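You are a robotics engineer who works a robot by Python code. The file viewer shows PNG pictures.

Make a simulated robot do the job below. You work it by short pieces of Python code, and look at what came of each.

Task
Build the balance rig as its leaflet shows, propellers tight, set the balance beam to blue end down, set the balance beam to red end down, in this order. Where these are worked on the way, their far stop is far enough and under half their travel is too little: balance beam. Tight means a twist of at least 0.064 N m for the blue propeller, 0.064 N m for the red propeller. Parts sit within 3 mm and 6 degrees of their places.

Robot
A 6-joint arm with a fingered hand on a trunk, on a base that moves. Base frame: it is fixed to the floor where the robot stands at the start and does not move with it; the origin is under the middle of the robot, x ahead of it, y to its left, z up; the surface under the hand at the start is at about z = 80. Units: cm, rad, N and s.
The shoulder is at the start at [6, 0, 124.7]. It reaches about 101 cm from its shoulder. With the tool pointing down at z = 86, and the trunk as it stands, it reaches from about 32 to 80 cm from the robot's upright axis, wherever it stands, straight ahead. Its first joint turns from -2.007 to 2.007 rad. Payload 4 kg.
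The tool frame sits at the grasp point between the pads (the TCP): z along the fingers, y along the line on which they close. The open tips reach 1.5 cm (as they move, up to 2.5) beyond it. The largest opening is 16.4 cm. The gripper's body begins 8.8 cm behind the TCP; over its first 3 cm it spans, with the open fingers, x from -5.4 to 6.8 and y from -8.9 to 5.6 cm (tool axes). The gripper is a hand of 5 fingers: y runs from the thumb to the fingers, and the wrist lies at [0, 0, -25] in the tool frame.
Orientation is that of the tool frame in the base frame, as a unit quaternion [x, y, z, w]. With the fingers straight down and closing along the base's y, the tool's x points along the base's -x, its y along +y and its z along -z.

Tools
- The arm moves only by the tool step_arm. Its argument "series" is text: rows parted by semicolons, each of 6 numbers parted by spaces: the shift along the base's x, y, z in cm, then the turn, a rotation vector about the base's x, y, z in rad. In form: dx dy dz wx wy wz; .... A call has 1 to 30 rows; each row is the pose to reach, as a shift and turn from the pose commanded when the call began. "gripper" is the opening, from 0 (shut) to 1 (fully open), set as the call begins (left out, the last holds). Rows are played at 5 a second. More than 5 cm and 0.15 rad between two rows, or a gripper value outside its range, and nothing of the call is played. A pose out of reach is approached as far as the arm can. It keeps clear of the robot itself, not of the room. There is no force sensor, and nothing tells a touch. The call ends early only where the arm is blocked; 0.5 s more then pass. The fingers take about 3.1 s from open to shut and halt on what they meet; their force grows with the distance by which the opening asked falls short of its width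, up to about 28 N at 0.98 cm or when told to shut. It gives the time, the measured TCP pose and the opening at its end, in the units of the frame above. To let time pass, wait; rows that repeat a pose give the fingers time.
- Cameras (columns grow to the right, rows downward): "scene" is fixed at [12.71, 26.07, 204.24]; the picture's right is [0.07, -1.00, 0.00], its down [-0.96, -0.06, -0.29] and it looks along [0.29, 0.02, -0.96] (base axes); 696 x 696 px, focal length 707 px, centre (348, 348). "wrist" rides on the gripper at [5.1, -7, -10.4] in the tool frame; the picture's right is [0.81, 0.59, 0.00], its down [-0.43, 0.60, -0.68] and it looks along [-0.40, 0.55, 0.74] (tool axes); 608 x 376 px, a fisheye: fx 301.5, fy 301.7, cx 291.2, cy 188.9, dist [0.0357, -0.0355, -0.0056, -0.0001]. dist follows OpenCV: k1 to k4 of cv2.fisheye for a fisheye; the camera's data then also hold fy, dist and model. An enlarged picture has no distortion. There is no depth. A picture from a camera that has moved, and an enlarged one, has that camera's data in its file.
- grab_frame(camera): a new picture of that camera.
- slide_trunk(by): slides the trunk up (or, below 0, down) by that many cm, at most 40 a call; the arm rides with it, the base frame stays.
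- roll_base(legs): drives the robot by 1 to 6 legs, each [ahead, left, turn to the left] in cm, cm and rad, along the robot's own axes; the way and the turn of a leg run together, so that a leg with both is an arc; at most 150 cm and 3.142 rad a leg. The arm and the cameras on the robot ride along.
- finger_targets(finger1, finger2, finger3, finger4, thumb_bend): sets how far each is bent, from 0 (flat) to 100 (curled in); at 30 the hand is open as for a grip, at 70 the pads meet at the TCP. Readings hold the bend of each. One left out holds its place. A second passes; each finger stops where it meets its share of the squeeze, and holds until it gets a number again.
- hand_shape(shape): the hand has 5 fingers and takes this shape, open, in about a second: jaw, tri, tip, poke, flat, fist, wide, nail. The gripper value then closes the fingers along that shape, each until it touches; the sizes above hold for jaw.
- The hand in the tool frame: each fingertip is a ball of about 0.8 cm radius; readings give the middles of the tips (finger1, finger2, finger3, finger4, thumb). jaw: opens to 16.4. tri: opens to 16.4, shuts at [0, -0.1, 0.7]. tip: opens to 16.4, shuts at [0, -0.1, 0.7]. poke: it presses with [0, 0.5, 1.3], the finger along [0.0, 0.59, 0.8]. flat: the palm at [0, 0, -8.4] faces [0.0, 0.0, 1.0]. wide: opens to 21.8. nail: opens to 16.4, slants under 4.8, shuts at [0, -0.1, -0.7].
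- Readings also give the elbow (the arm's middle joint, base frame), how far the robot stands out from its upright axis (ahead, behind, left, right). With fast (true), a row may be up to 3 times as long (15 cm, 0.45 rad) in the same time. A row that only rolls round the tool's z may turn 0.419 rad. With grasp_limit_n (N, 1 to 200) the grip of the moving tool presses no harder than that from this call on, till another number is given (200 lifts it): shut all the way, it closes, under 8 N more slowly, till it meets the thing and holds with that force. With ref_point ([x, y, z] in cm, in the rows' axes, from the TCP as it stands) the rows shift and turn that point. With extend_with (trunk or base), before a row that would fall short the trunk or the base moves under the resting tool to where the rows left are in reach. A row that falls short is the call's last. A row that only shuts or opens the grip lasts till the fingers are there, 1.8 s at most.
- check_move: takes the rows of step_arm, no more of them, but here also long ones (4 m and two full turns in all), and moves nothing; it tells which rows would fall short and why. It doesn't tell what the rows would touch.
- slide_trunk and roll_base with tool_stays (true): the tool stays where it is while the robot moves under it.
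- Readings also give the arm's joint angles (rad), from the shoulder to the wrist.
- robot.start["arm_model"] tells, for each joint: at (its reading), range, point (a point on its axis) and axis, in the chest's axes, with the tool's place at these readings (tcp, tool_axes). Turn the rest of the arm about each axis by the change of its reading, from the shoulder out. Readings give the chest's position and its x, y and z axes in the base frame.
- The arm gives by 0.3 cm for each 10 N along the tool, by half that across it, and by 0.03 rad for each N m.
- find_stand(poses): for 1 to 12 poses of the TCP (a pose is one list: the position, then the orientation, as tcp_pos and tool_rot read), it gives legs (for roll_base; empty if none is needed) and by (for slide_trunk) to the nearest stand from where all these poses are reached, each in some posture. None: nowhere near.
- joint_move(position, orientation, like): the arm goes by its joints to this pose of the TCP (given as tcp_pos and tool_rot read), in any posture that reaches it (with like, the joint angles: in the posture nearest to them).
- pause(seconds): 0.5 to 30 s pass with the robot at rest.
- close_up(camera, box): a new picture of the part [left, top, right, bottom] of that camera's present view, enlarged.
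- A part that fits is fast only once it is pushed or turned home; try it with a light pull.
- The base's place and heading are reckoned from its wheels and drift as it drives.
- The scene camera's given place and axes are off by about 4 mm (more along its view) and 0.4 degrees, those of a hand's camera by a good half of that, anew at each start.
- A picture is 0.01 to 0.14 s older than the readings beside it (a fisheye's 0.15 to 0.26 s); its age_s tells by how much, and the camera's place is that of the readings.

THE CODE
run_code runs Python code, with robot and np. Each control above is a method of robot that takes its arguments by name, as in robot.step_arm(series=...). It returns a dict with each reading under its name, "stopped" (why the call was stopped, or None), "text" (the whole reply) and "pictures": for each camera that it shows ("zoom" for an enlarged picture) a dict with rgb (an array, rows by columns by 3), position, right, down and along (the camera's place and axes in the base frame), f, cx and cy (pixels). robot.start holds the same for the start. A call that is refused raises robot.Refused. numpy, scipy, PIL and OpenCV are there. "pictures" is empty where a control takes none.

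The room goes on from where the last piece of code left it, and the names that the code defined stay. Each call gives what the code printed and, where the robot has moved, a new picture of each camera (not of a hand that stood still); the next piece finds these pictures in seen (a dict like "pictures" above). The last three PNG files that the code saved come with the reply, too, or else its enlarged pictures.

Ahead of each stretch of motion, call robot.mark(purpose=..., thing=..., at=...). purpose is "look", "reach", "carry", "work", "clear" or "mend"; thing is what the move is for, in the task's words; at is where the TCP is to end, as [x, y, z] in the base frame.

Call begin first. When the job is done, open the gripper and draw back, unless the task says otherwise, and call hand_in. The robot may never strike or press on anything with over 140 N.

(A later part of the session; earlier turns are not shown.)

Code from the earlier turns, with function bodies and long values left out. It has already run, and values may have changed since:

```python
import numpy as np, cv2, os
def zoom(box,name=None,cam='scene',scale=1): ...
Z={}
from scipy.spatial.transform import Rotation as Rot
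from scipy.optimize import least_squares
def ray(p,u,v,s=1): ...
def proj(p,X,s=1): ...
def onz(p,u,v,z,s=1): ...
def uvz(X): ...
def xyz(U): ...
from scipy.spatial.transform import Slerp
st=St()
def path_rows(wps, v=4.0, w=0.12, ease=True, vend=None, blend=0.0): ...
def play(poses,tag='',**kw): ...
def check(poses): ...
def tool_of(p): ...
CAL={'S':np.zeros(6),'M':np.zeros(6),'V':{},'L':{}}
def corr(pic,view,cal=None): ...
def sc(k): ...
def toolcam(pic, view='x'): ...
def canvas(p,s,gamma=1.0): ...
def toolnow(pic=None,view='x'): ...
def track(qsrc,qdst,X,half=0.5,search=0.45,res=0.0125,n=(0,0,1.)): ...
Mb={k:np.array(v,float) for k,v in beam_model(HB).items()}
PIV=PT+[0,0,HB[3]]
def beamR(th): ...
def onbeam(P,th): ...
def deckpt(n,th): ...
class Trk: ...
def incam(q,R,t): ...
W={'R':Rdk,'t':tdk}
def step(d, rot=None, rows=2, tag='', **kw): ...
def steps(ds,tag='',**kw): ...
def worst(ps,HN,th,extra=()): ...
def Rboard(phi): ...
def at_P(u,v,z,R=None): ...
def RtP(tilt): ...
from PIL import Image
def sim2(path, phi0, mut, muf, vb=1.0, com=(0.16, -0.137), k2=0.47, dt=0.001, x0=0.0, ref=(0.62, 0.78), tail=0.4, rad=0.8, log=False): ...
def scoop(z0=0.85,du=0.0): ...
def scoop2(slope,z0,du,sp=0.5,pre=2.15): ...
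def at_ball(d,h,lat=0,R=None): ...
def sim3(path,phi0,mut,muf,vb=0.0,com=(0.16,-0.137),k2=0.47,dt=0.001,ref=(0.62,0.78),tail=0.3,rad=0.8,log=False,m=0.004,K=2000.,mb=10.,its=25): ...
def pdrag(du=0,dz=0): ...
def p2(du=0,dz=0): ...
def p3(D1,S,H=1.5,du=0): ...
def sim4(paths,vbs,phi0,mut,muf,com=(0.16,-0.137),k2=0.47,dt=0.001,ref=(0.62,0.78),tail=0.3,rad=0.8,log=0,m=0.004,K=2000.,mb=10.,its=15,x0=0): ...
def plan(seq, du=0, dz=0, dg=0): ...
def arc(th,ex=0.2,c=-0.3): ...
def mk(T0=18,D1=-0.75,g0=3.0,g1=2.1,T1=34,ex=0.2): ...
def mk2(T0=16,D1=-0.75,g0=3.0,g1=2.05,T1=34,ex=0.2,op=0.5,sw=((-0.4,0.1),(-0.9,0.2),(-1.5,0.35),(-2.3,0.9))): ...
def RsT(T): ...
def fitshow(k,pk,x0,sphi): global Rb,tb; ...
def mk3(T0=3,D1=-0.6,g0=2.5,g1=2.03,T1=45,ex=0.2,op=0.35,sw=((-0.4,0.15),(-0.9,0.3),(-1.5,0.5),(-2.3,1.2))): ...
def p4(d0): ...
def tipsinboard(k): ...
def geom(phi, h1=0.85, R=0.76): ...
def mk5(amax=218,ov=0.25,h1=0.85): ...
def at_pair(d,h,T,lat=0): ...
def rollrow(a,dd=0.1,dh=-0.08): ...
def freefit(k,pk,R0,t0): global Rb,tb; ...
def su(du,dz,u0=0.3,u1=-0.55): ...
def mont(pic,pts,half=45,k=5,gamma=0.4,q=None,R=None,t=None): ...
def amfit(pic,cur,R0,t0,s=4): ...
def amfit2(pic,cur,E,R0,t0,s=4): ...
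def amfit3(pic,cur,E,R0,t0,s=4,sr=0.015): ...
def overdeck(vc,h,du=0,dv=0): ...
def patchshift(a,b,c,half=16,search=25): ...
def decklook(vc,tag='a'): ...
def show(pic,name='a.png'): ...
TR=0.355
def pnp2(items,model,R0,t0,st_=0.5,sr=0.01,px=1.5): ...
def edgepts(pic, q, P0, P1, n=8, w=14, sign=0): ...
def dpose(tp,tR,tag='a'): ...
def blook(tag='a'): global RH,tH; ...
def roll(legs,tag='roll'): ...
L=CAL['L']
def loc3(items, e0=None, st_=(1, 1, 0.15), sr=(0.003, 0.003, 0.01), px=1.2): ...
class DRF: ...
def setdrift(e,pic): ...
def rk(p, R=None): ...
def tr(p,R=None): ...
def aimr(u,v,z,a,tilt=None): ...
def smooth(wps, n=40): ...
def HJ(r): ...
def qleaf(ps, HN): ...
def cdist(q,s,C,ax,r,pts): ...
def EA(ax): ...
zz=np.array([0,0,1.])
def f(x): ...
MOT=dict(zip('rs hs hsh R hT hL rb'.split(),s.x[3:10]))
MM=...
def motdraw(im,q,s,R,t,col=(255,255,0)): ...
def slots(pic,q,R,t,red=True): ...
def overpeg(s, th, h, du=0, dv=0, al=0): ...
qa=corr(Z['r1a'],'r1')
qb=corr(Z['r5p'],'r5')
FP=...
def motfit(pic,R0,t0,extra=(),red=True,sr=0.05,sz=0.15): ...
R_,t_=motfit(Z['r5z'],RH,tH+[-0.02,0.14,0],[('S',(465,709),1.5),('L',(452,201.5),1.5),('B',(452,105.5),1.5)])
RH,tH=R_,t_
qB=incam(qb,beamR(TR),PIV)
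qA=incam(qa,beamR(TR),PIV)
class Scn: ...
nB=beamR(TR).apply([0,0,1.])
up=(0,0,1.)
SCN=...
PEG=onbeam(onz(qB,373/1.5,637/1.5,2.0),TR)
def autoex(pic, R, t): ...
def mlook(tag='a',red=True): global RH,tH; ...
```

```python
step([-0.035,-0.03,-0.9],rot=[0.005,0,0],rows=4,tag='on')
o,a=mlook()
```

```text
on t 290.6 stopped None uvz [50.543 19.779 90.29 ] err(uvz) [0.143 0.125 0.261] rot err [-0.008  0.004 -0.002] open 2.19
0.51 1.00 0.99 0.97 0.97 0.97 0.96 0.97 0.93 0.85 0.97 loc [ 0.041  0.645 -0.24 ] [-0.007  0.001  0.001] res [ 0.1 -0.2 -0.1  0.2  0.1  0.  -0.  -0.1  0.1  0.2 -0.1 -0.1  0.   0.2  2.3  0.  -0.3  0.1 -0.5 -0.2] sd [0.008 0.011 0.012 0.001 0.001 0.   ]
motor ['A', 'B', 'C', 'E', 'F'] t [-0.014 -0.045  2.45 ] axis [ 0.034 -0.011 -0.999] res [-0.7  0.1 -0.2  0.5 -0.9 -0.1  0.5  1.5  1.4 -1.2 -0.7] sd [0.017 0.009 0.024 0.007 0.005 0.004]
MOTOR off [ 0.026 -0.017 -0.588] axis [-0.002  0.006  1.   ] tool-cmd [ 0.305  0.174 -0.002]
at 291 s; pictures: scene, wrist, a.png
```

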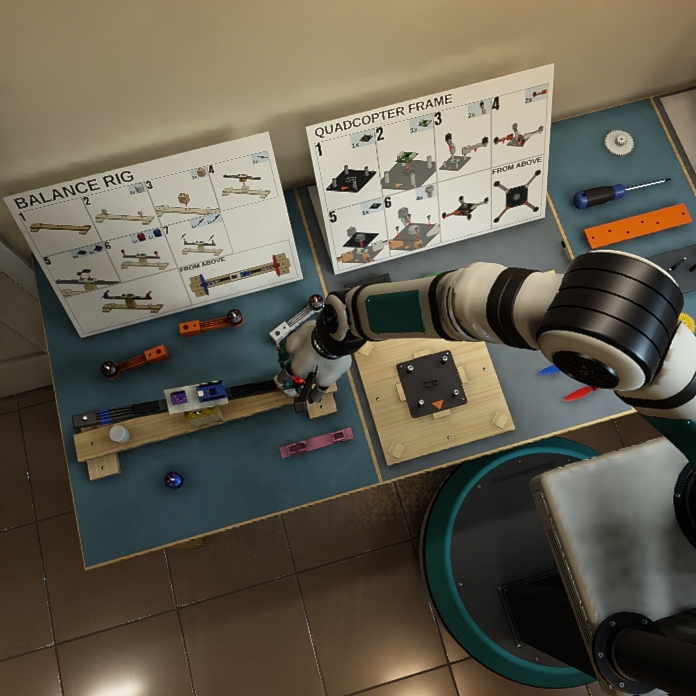

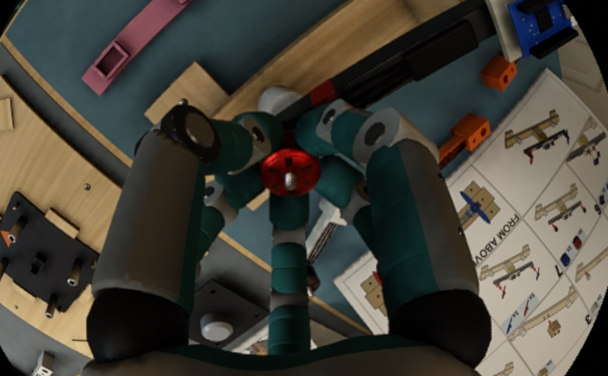

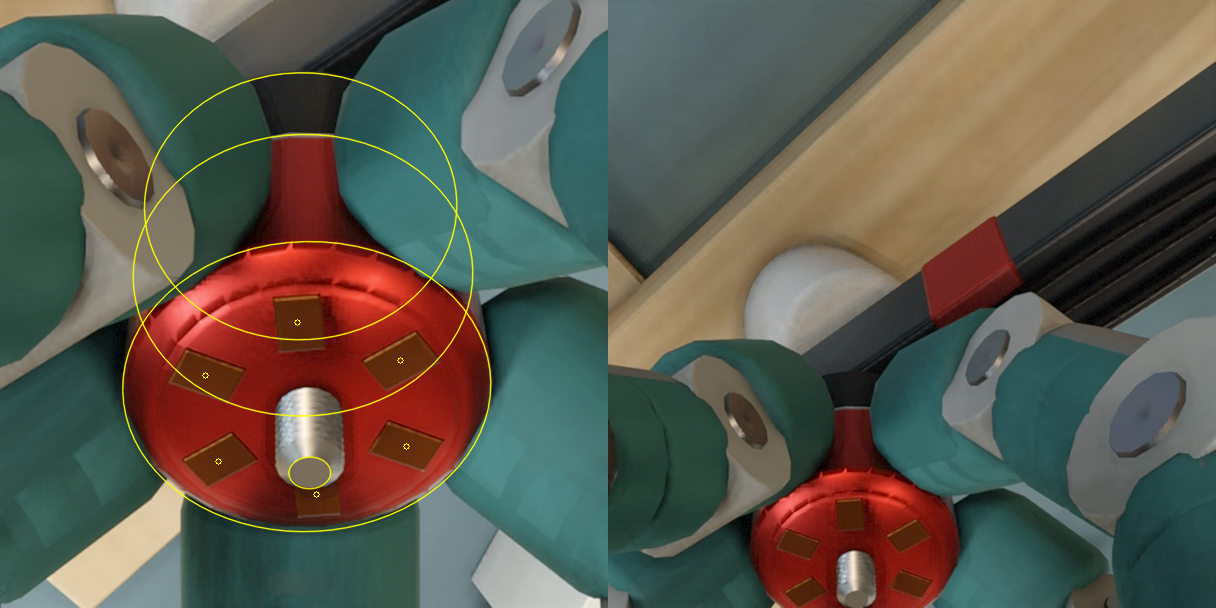

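```python
steps([[0,0,-0.25],[0,0,-0.5],[0,0,-0.72],[0,0,-0.9]],'press')
o,a=mlook()
```

```text
press t 291.9 stopped None uvz [50.703 19.903 90.01 ] err(uvz) [ 0.304 -0.064  0.825] rot err [-0.009  0.001 -0.004] open 2.23
0.36 1.00 0.99 0.98 0.97 0.97 0.95 0.96 0.93 0.87 0.98 loc [ 0.084  0.517 -0.178] [-0.005  0.003  0.002] res [ 0.2 -0.5 -0.4  0.4 -0.3  0.2  0.1 -0.1  0.2  0.1  0.4 -0.1  0.   0.2  3.  -0.1 -0.7  0.6 -0.1 -0.3] sd [0.008 0.012 0.011 0.001 0.001 0.001]
motor ['A', 'B', 'C', 'E', 'F'] t [-0.026 -0.038  2.414] axis [ 0.045 -0.01  -0.999] res [-0.8 -0.1 -0.3  0.7 -0.9 -0.1  0.6  1.4  1.4 -1.1 -0.7] sd [0.016 0.009 0.024 0.007 0.005 0.004]
MOTOR off [ 0.03  -0.079 -0.966] axis [-0.005  0.015  1.   ] tool-cmd [0.294 0.122 0.484]
at 292 s; pictures: scene, wrist, a.png
```

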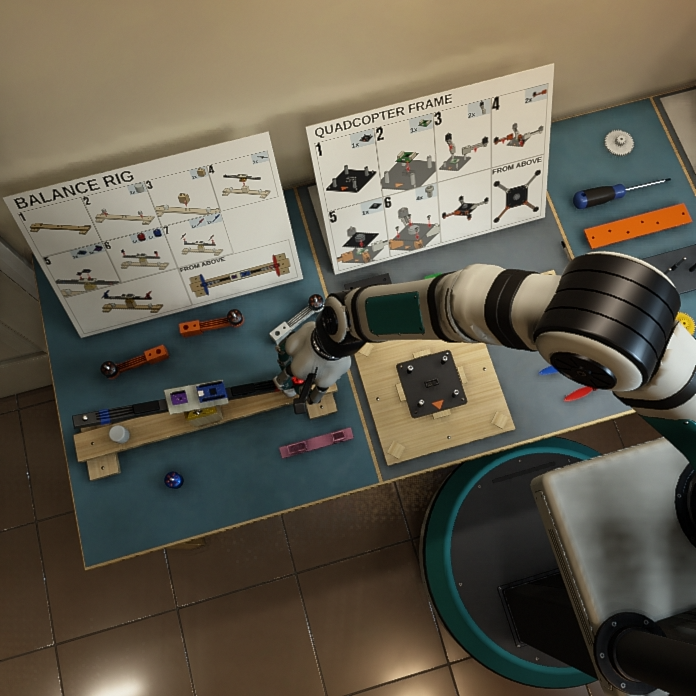

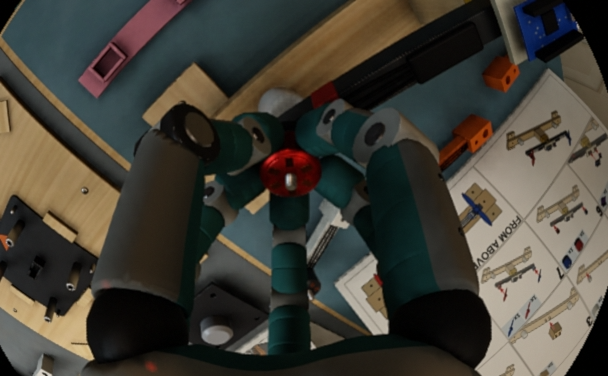

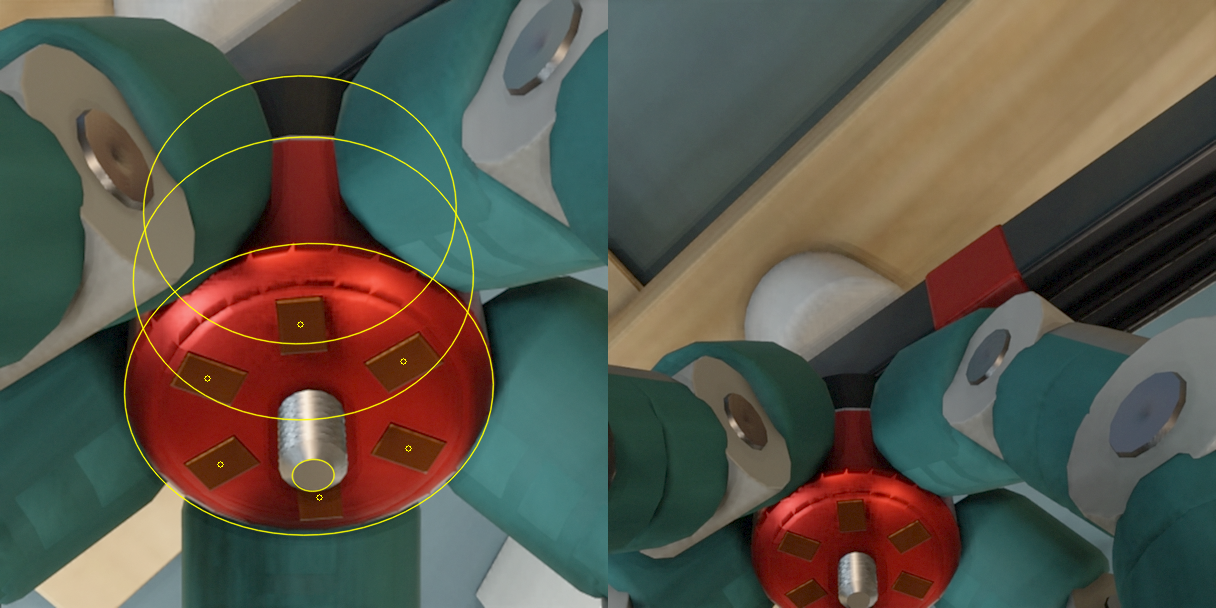

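```python
steps([[0,0,-0.22],[0,0,-0.45]],'press')
o,a=mlook()
```

```text
press t 292.6 stopped None uvz [50.697 19.915 89.96 ] err(uvz) [ 0.298 -0.208  1.197] rot err [-0.006 -0.002 -0.003] open 2.22
0.35 1.00 0.99 0.97 0.97 0.97 0.96 0.97 0.92 0.88 0.97 loc [ 0.055  0.582 -0.324] [-0.004  0.001  0.001] res [-0.1 -0.4 -0.1  0.6 -0.4  0.  -0.1  0.1  0.5 -0.2  0.5  0.   0.1 -0.   3.8 -0.3 -0.7  0.4 -0.2 -0.2] sd [0.008 0.012 0.011 0.001 0.002 0.001]
motor ['A', 'B', 'C', 'E', 'F'] t [-0.038 -0.037  2.384] axis [ 0.048 -0.007 -0.999] res [-0.7 -0.1 -0.2  0.6 -0.9 -0.2  0.6  1.3  1.1 -1.1 -0.6] sd [0.016 0.009 0.023 0.007 0.005 0.004]
MOTOR off [ 0.012 -0.09  -0.956] axis [-0.004  0.017  1.   ] tool-cmd [0.27  0.121 0.915]
at 293 s; pictures: scene, wrist, a.png
```

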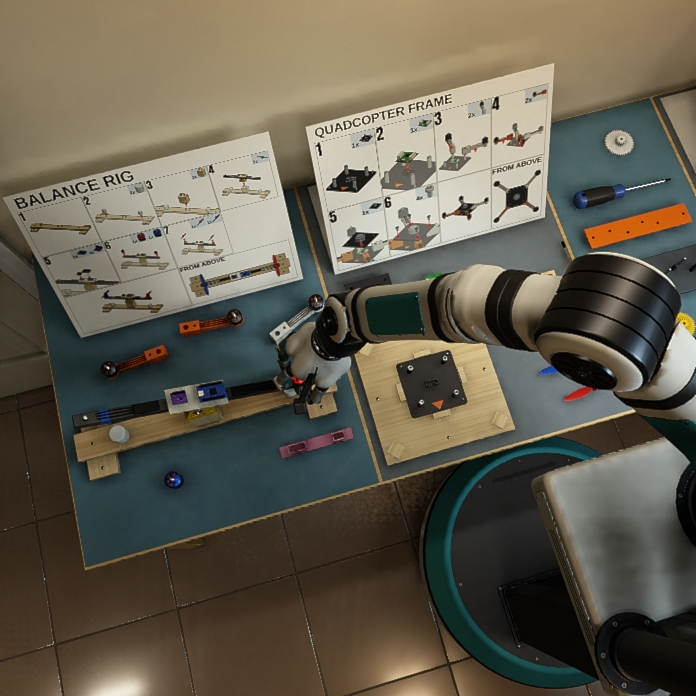

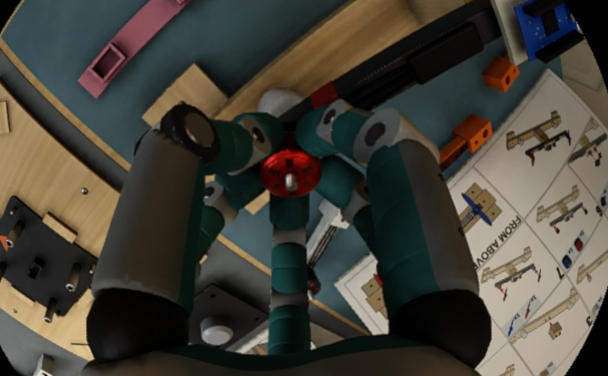

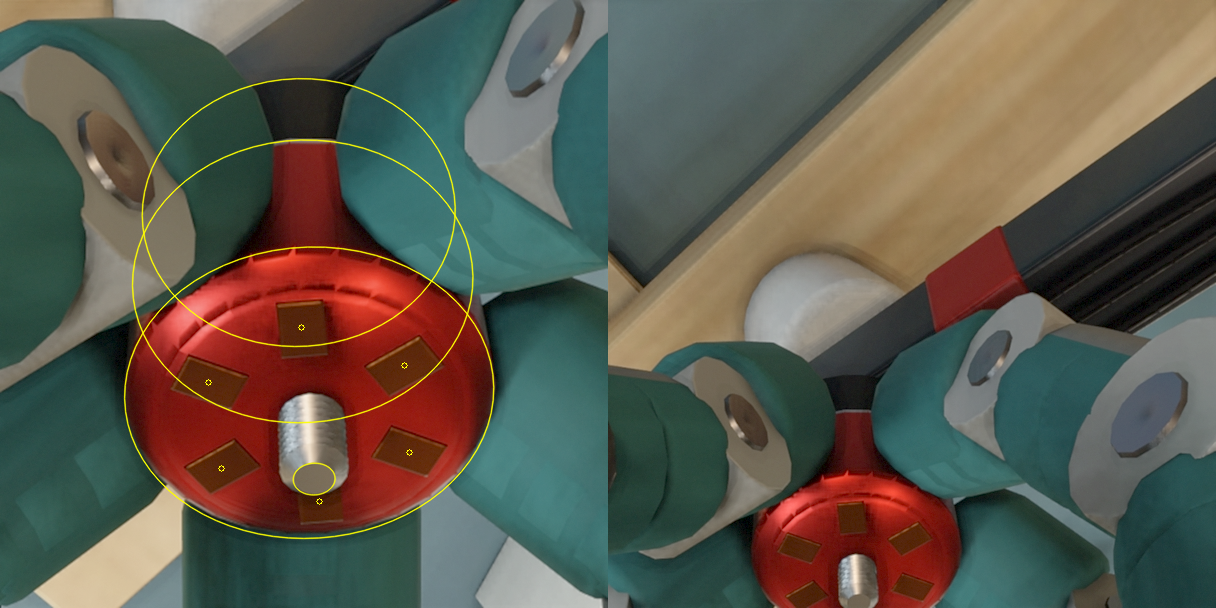

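```python
Z['r6']=zoom([225,30,385,190],cam='wrist')
steps([[0,0,0.5],[0,0,1.0],[0,0,1.3],[0,0,1.55]],'pull')
Z['r7']=zoom([225,30,385,190],cam='wrist')
print([patchshift(Z['r6'],Z['r7'],c,14,30) for c in((320,272),(392,228),(160,275),(243,480))])
Image.fromarray(np.hstack([canvas(Z['r6'],1,0.6),canvas(Z['r7'],1,0.6)])).save('a.png')
Z['r7s']=zoom([55,385,125,455])
```

```text
pull t 293.7 stopped None uvz [50.695 19.789 90.37 ] err(uvz) [0.295 0.204 0.153] rot err [-0.011  0.004  0.001] open 2.26
[(array([-3.2, -1.1]), 1.0), (array([-4.3, -1.2]), 1.0), (array([-0.7, -8.7]), 1.0), (array([ 1.1, -5. ]), 0.99)]
at 294 s; pictures: scene, wrist, a.png
```

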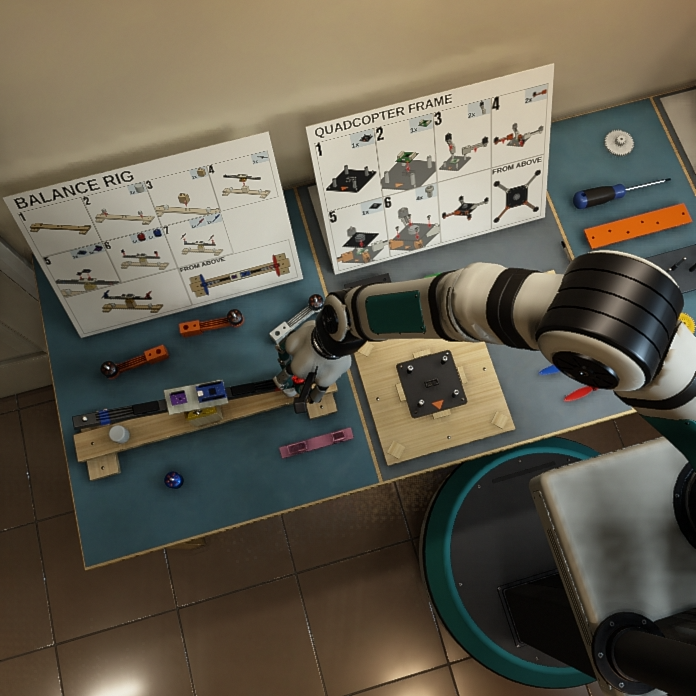

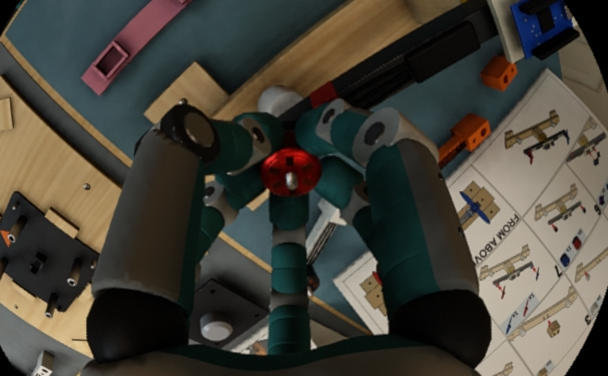

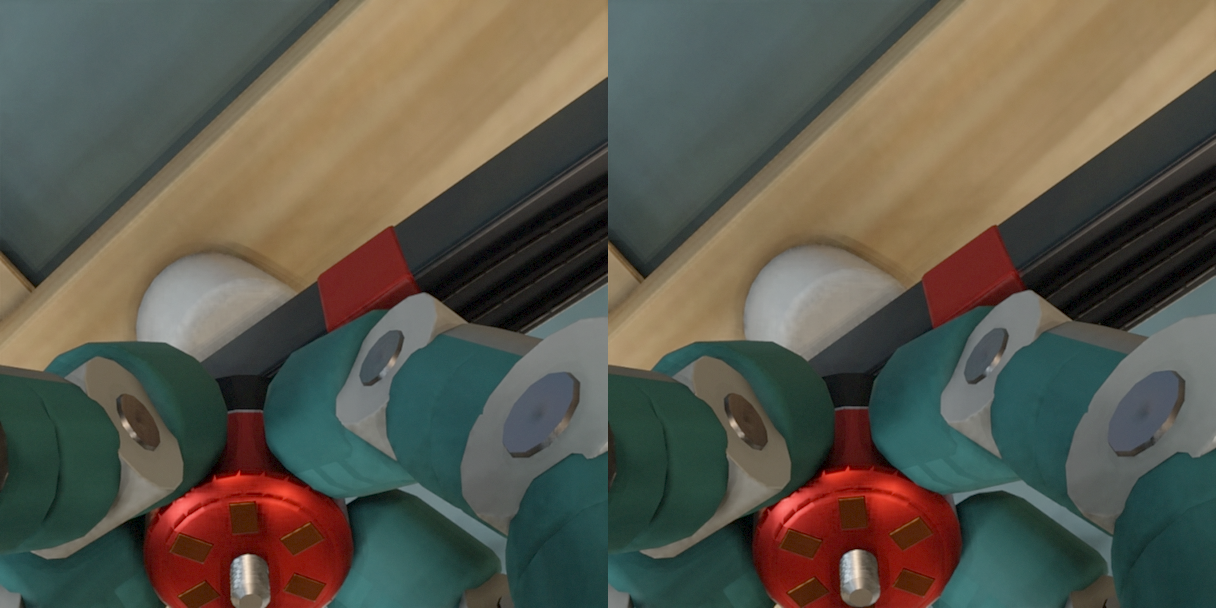

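```python
setdrift(np.r_[xyz([-0.03,0.62,0]),0,0,0.001],Z['r5'])
goal=aimr(38.5,8.0,92,0)
robot.mark(purpose='clear',thing='red motor',at=[float(x) for x in goal[0]])
n=W['R'].apply([0,0,1.]); p0=st.p.copy()
pre=[(p0+n*d,st.R) for d in(-0.15,-0.2,-0.2,0.1,0.8)]
r=play(pre,'open',gripper=0.3)
Z['r8s']=zoom([55,385,125,455]); Z['r8']=zoom([225,30,385,190],cam='wrist')
wps=[(p0+n*6.5,st.R),(rk(xyz([46,14,96])),Slerp([0,1],Rot.concatenate([st.R,goal[1]]))(0.5)),goal]
ps=path_rows(smooth(wps),3.5,0.12); print(check(ps),[uvz(p).round(1).tolist() for p,_ in ps])
r=play(ps,'back')
Image.fromarray(np.hstack([canvas(Z['r7s'],1,0.6),canvas(Z['r8s'],1,0.6)])).save('a.png'); Image.fromarray(canvas(Z['r8'],1.3,0.6)).save('b.png')
print([patchshift(Z['r7s'],Z['r8s'],c,20,30) for c in((290,350),(200,330))])
```

```text
open t 295.0 stopped None uvz [50.665 19.258 91.27 ] err(uvz) [ 0.264 -0.048  0.303] rot err [-0.008  0.004 -0.002] open 5.01
every row is in reach
fingertips at the last pose, as now bent (base frame): [[32.0, 22.7, 91.5], [35.9, 22.8, 91.5], [37.1, 19.2, 91.5], [34.1, 16.9, 91.5], [31.0, 19.0, 91.5]] [[50.4, 18.9, 92.1], [50.1, 17.8, 94.2], [49.1, 16.2, 95.9], [47.1, 14.4, 95.9], [44.9, 12.6, 95.1], [42.8, 10.8, 94.1], [40.7, 9.1, 93.0], [39.3, 8.0, 92.2], [38.5, 7.4, 91.9]]
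back t 297.2 stopped None uvz [38.867  7.466 92.06 ] err(uvz) [0.318 0.074 0.21 ] rot err [-0.002  0.003 -0.001] open 5.04
[(array([ 1.8, -7.3]), 1.0), (array([ 0.7, -7.9]), 0.98)]
at 297 s; pictures: scene, wrist, a.png, b.png
```

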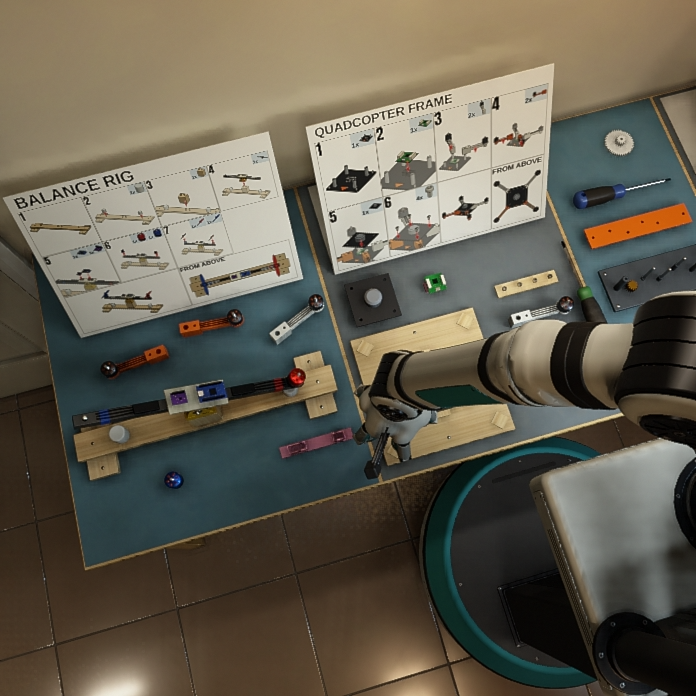

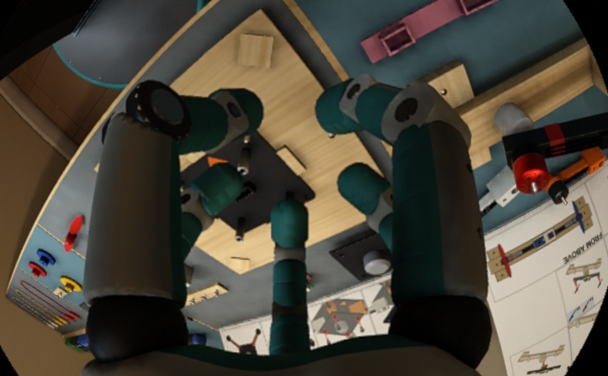

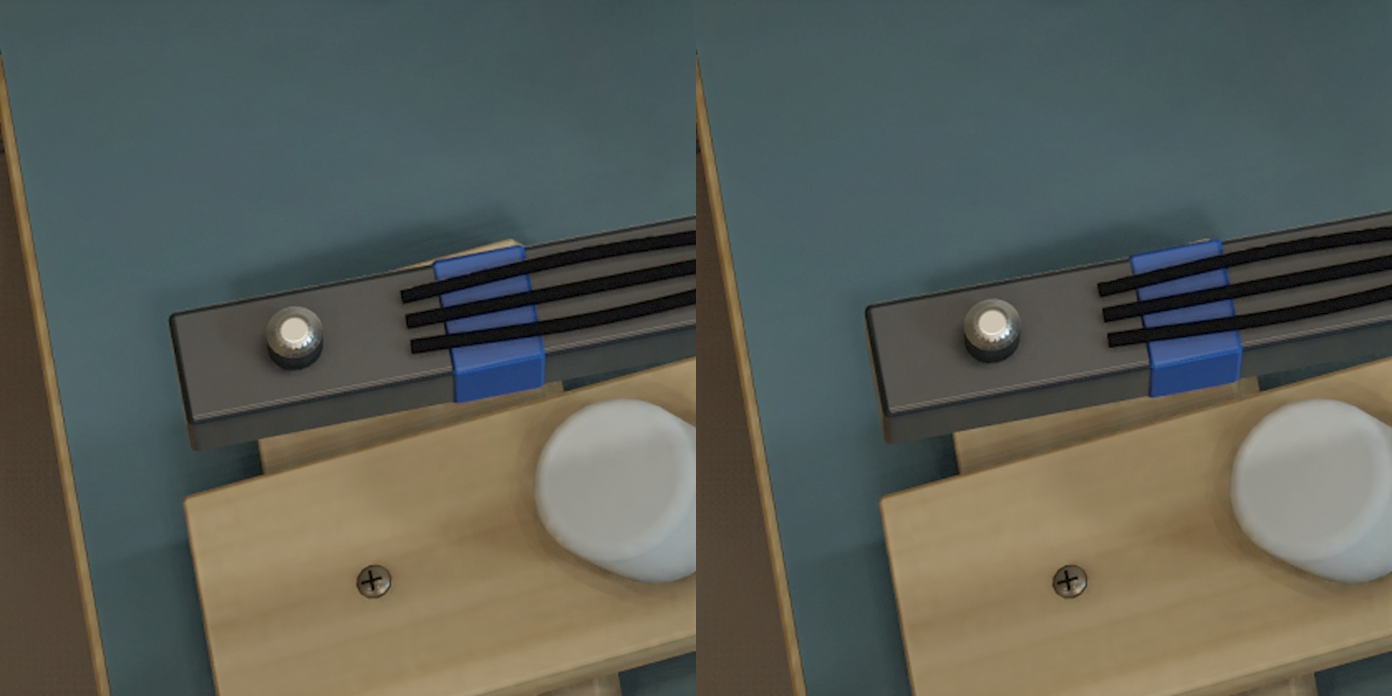

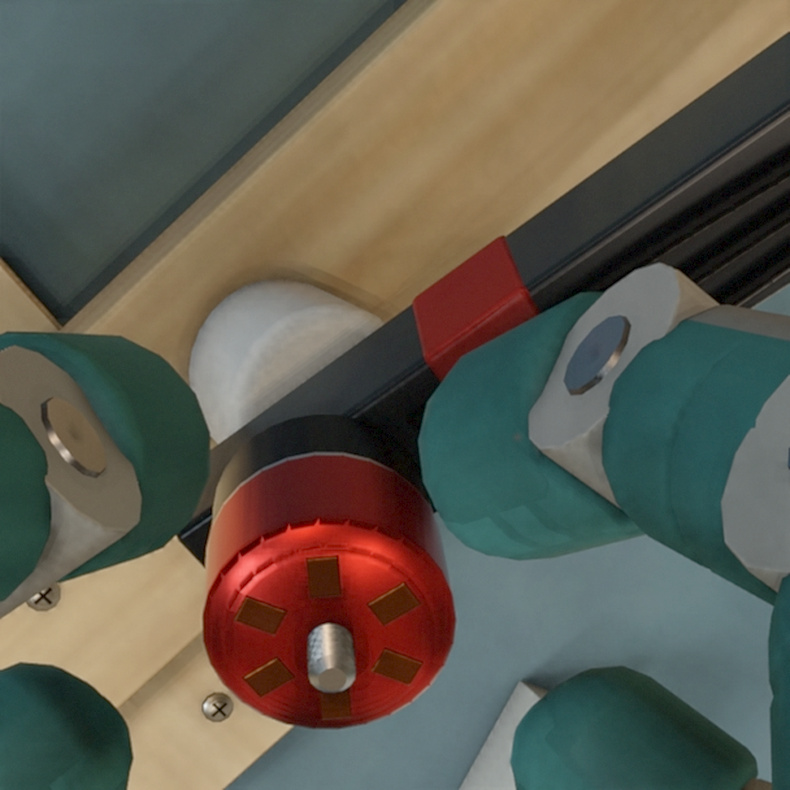

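```python
Z['r9']=zoom([485,100,585,200],cam='wrist'); Image.fromarray(canvas(Z['r9'],1.6,0.45)).save('a.png')
Z['r9s']=zoom([55,385,125,455]); print([patchshift(Z['r8s'],Z['r9s'],c,20,30) for c in((290,350),(200,330))])
q=sc('r9s'); q2=sc('e5L'); 
for th in(0.335,0.355,0.375): print(th,proj(q,onbeam([0,16.816,1.854],th)),proj(q2,onbeam([0,16.816,1.854],th)))
Image.fromarray(np.hstack([canvas(Z['e5L'],1,0.6),canvas(Z['r9s'],1,0.6)])).save('b.png')
Z['bm']=zoom([154,460,194,500],'c.png')
```

```text
[(array([-0.1, -0. ]), 1.0), (array([-0. ,  0.5]), 0.97)]
0.335 [296.864 324.51 ] [346.564 364.31 ]
0.355 [299.43  318.043] [349.13  357.843]
0.375 [302.482 311.471] [352.182 351.271]
at 297 s; pictures: a.png, b.png, c.png
```

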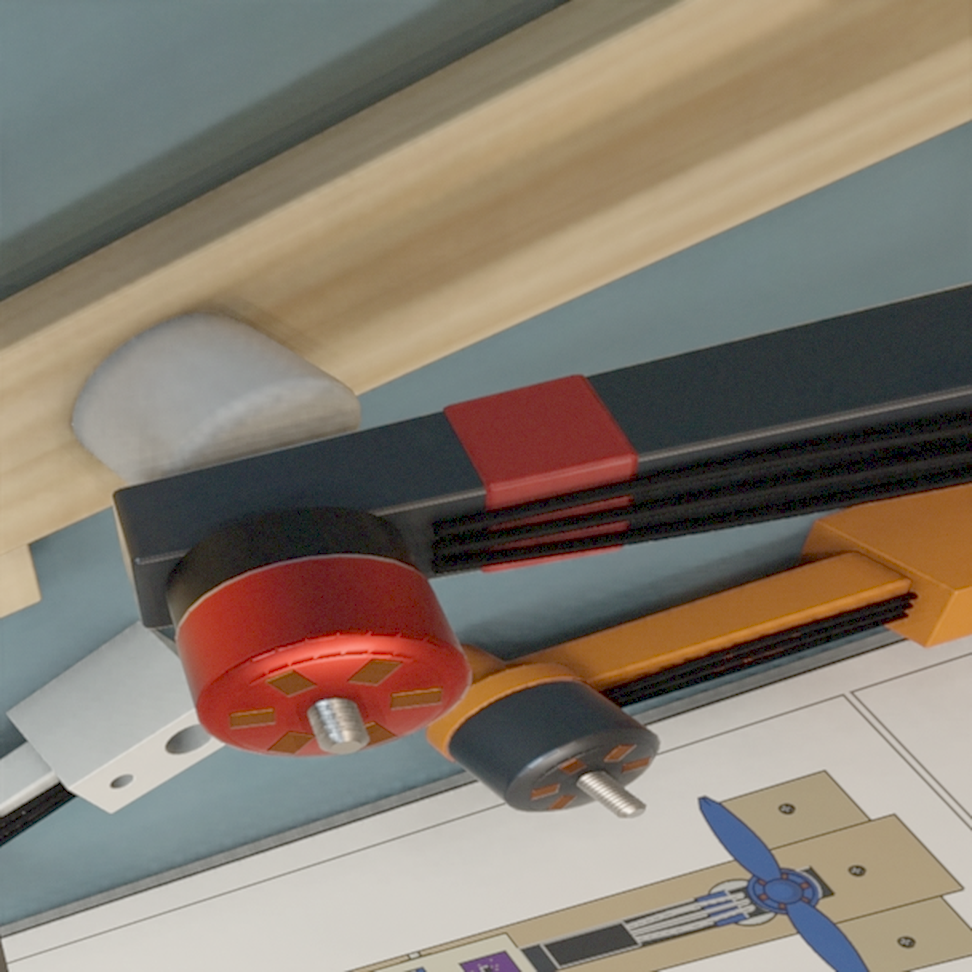

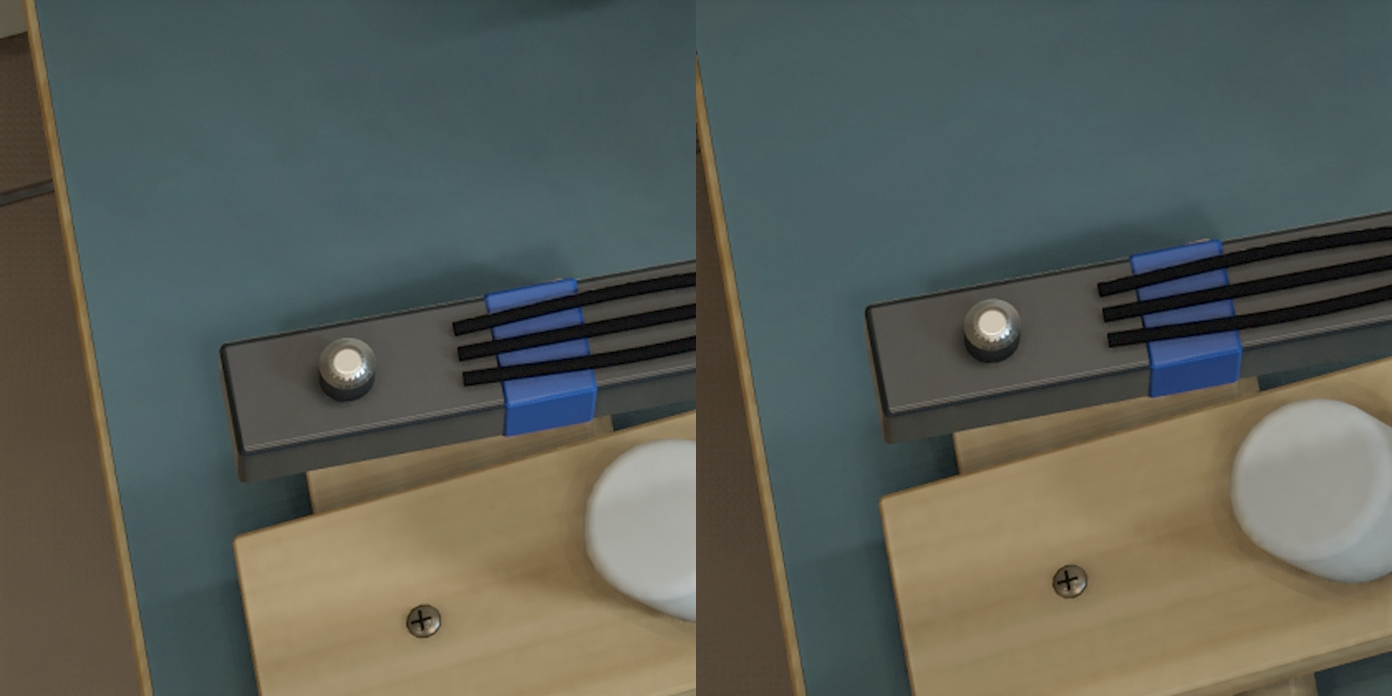

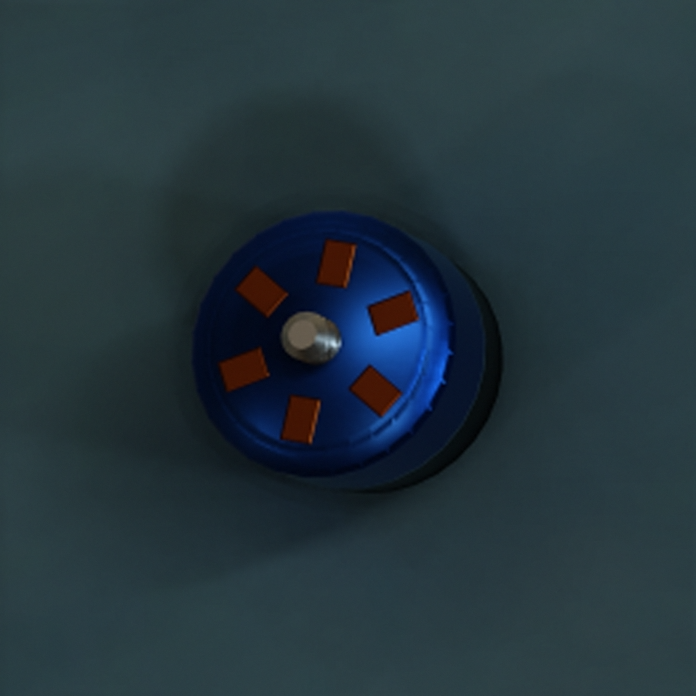

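```python
TR=0.345
q=sc('bm'); BMo=onz(q,301,335,80.04+MOT['hsh']); print('blue motor',uvz(BMo))
robot.mark(purpose='reach',thing='blue motor',at=[float(x) for x in rk(np.r_[BMo[:2],82.4])])
r=roll([[-0.3,37.8,0]])
Z['s1']=robot.grab_frame(camera='wrist')['pictures']['wrist']
Z['s1a']=zoom([220,40,360,180],cam='wrist'); Z['s1b']=zoom([400,0,608,200],cam='wrist'); Z['s1c']=zoom([0,100,200,300],cam='wrist')
CAL['V']['g']=np.r_[xyz([-0.03,0.62,0]),0,0,0]
for k,nm in(('s1a','a'),('s1b','b'),('s1c','c')):
    q=corr(Z[k],'g'); im=canvas(Z[k],1.5,0.7)
    L2={n:L[n] for n in 'fFLb fFLt fFRt rsF rsM rsB js1 js2 jBR so1 so2 so3 lsB lsF lsM gFL gFR plBL plFL'.split()}; L2['bs']=BMo
    for n,X in L2.items():
        u=proj(q,X,1.5)
        if np.dot(X-q['position'],q['along'])>0 and 0<u[0]<912 and 0<u[1]<912:
            cv2.circle(im,(int(u[0]),int(u[1])),4,(255,255,0),1); cv2.putText(im,n,(int(u[0])+6,int(u[1])),0,0.5,(255,255,0)); print(k,n,u)
    Image.fromarray(im).save(nm+'.png')
```

```text
blue motor [40.708 45.657 83.478]
roll t 300.4 stopped None uvz [38.453 46.844 91.92 ] err(uvz) [-0.215  0.157  0.07 ] rot err [-0.002  0.003  0.007] open 5.04
base [ 2.62  13.04   0.339] [ 6.849 11.402  0.   ] time: 300.4
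tcp_pos: [20.48, 57.04, 91.92]
tool_rot: [0.578, 0.816, -0.002, 0.0]
opening: 5.04
shape: jaw
bend: [58.0, 58.0, 58.0, 58.0, 58.0]
fingertips: [[3.13, -0.99, 0.55], [1.87, 2.65, 0.59], [-1.91, 2.77, 0.57], [-3.11, -0.96, 0.64], [0.05, -3.16, 0.64]]
joint angles: [-0.941, 0.583, 0.0, 2.11
s1a bs [432.885 620.424]
s1b lsB [292.891 850.556]
s1b lsF [254.033 746.26 ]
s1b lsM [295.836 813.084]
s1b gFL [294.868 694.129]
s1b gFR [197.875 750.4  ]
s1b plBL [359.651 813.325]
s1b plFL [345.357 747.539]
s1b bs [ 18.963 805.498]
s1c fFLb [782.057 535.646]
s1c fFLt [773.236 554.632]
s1c fFRt [718.578 587.17 ]
s1c rsF [767.434 586.138]
s1c rsM [819.888 647.584]
s1c rsB [892.47  651.057]
s1c js1 [501.135 713.872]
s1c js2 [712.073 726.961]
s1c jBR [649.787 769.277]
s1c so1 [462.434 714.417]
s1c so2 [570.121 748.744]
s1c so3 [619.792 724.092]
at 300 s; pictures: scene, wrist, a.png, b.png, c.png
```

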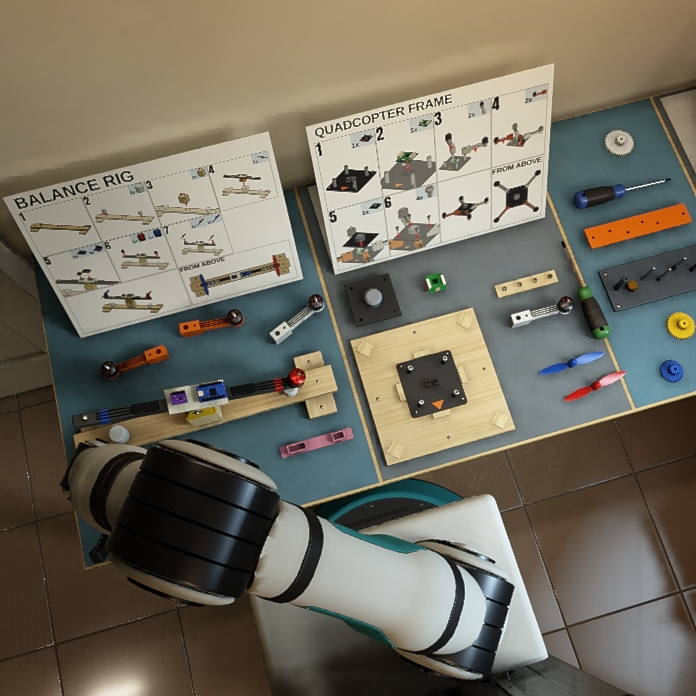

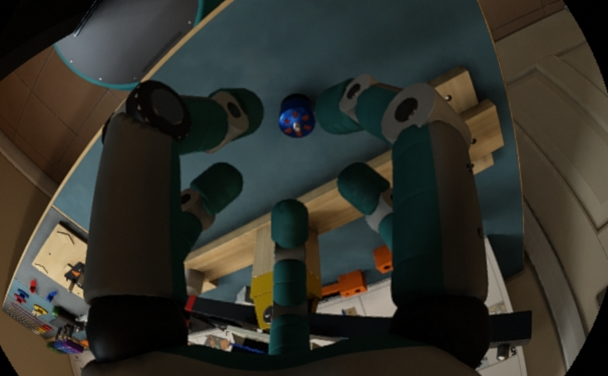

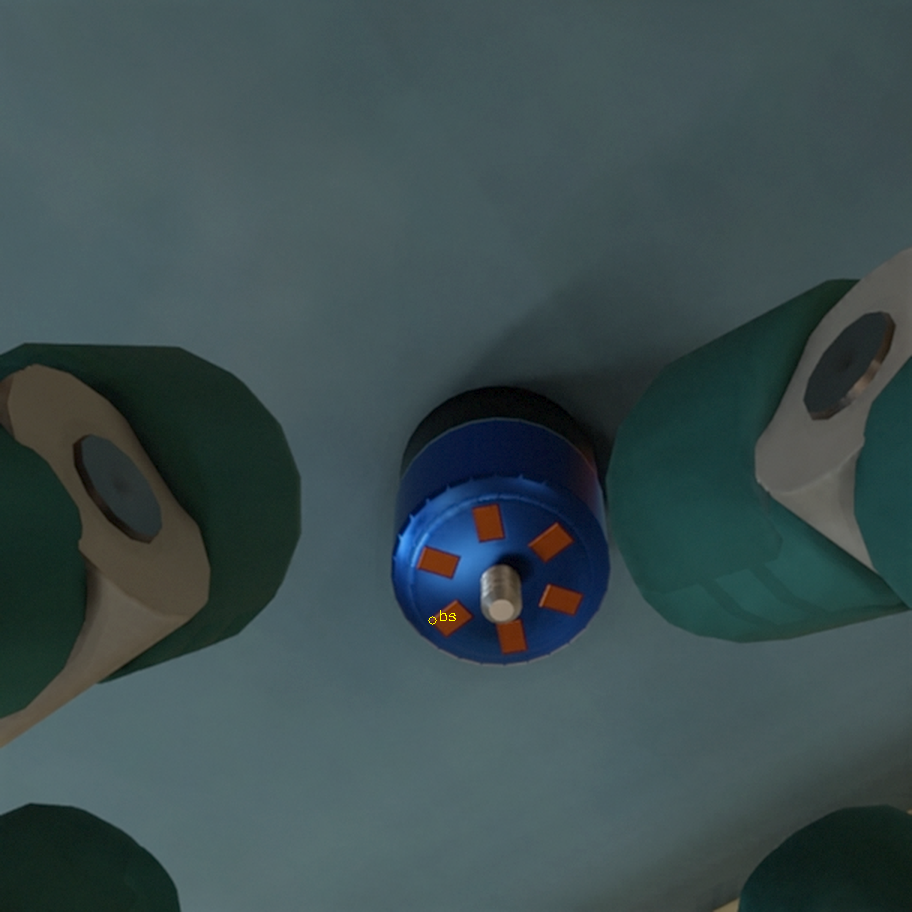

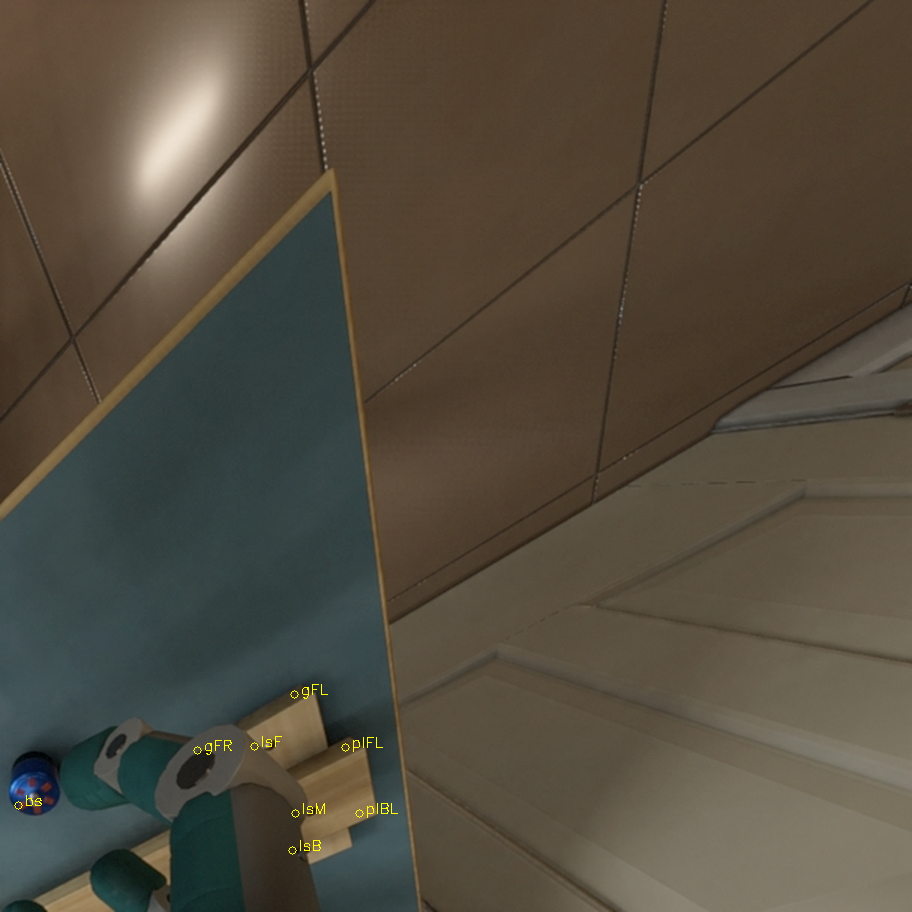

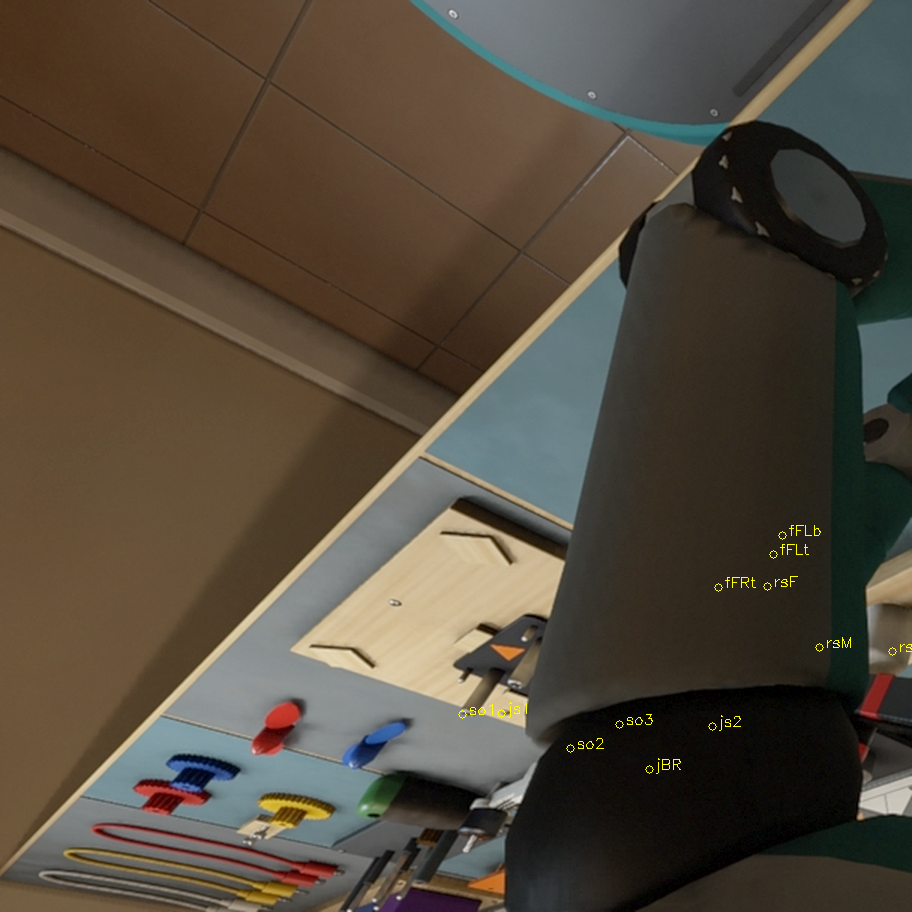

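```python
e=loc3([(Z['s1a'],1.5,[(BMo,(502,608))]),(Z['s1b'],1.5,[(L['gFL'],(313,691)),(L['plFL'],(361,746)),(L['plBL'],(376,812))]),(Z['s1c'],1.5,[(L['so1'],(469,714)),(L['js1'],(505,712))])])
CAL['V']['s1']=e; setdrift(e,Z['s1'])
q=corr(Z['s1a'],'x')
SLb={'A':(488,523),'B':(551,542),'C':(560,600),'D':(512,638),'E':(452,618),'F':(438,561)}
def f(x):
    C=np.r_[x[:2],80.04+x[3]]; R=Rot.from_rotvec([0,0,x[2]])
    return np.r_[np.concatenate([proj(q,R.apply(MM[k])+C,1.5)-u for k,u in SLb.items()]),proj(q,MM['S']+C,1.5)-[502,608],cdist(q,1.5,C,zz,MOT['rb'],[(500,387)]),cdist(q,1.5,C+[0,0,MOT['hL']],zz,MOT['R'],[(500,419)]),cdist(q,1.5,C+[0,0,MOT['hT']],zz,MOT['R'],[(391,570),(609,565),(505,665)]),x[3]/0.1]
s=least_squares(f,np.r_[rk(BMo)[:2],0,0],jac='3-point'); print(uvz(np.r_[s.x[:2],80.04]),s.x[2:],s.fun.round(1),uvz(rk(BMo)))
MCb=np.r_[s.x[:2],80.04]; RMb=Rot.from_rotvec([0,0,s.x[2]])
g=(MCb+[0,0,2.3]+xyz([0.05,0,0]),aimr(0,0,0,0)[1])
ps=path_rows(smooth([(g[0]+[0,0,5.5],g[1]),(g[0]+[0,0,3],g[1]),g]),2.2,0.1); print(worst([tr(*p) for p in ps],HJ(3.2),TR),check(ps))
```

```text
loc [-0.408 -0.2    0.015] [0.002 0.    0.005] res [-0.2 -0.   0.2  0.8  2.  -0.4 -1.1 -0.1 -0.5 -0.9  0.8  0.8] sd [0.035 0.02  0.05  0.001 0.003 0.001]
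[41.192 45.755 80.04 ] [ 0.119 -0.145] [ 0.4 -0.1 -0.   0.5  1.2 -0.4 -0.5 -1.9 -0.8  0.   0.3  0.9 -0.9  2.1 -1.2 -0.5  0.4  0.2 -0.5 -1.5] [41.109 45.842 83.478]
[(4.2, 'deck', 'f3'), (3.6, 'deck', 'f3'), (2.5, 'post', 'f3'), (2.1, 'post', 'f3'), (2.1, 'post', 'f3'), (2.1, 'post', 'f3'), (2.1, 'post', 'f3')] every row is in reach
fingertips at the last pose, as now bent (base frame): [[21.2, 59.7, 81.9], [25.1, 59.8, 81.9], [26.4, 56.3, 81.9], [23.3, 53.9, 81.9], [20.2, 56.1, 81.9]]
at 300 s; pictures: scene, wrist
```

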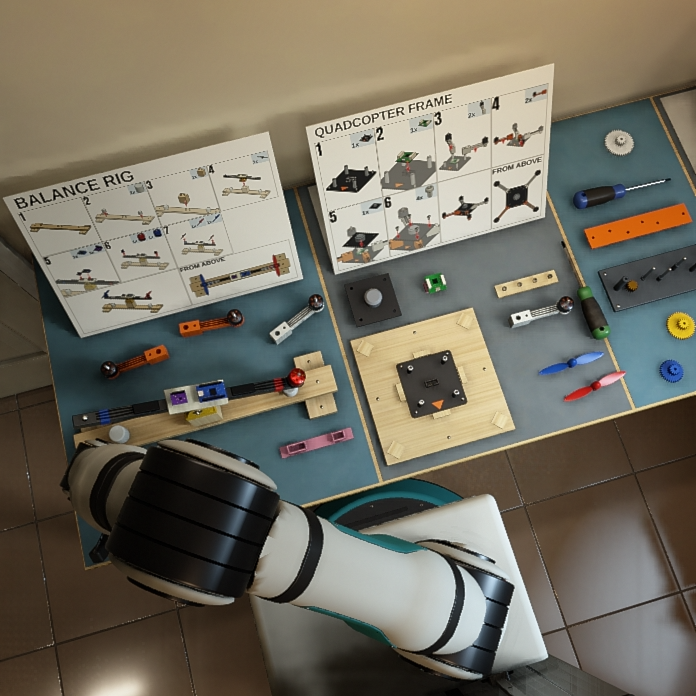

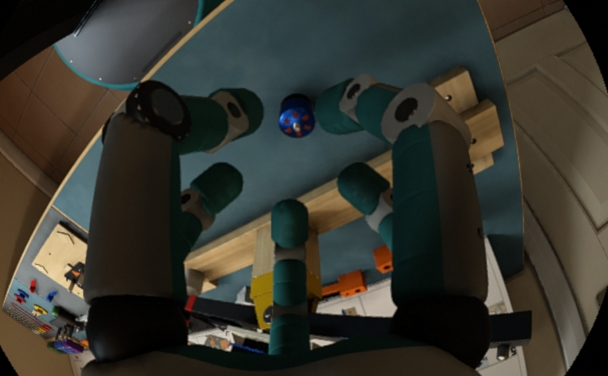

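```python
st.p=np.array(st.last['tcp_pos'])-xyz([-0.03,0,0.1])
g=(xyz([41.15+0.03,45.8,82.32]),aimr(0,0,0,0)[1])
ps=path_rows(smooth([(g[0]+[0,0,6],g[1]),(g[0]+[0,0,3],g[1]),g]),2.0,0.1)
r=play(ps,'down',gripper=0.27); print(r['fingertips'])
Z['s2z']=zoom([240,110,340,210],cam='wrist'); tp,tR=tool_of(Z['s2z'])
RH,tH=motfit(Z['s2z'],tR.inv()*RMb,tR.inv().apply(MCb-tp),red=False,sr=0.005)
im=canvas(Z['s2z'],1.5,0.6); motdraw(im,toolcam(Z['s2z']),1.5,RH,tH); Image.fromarray(im).save('a.png')
```

```text
down t 302.4 stopped None uvz [41.204 45.895 82.42 ] err(uvz) [0.024 0.095 0.1  ] rot err [-0.002  0.003  0.001] open 4.38
[[2.81, -0.9, 0.73], [1.76, 2.39, 0.66], [-1.76, 2.41, 0.71], [-2.91, -0.87, 0.71], [0.04, -2.97, 0.63]]
motor [] t [-0.064  0.034  2.569] axis [-0.004 -0.003 -1.   ] res [] sd [0.3   0.3   0.15  0.005 0.005 0.005]
at 302 s; pictures: scene, wrist, a.png
```

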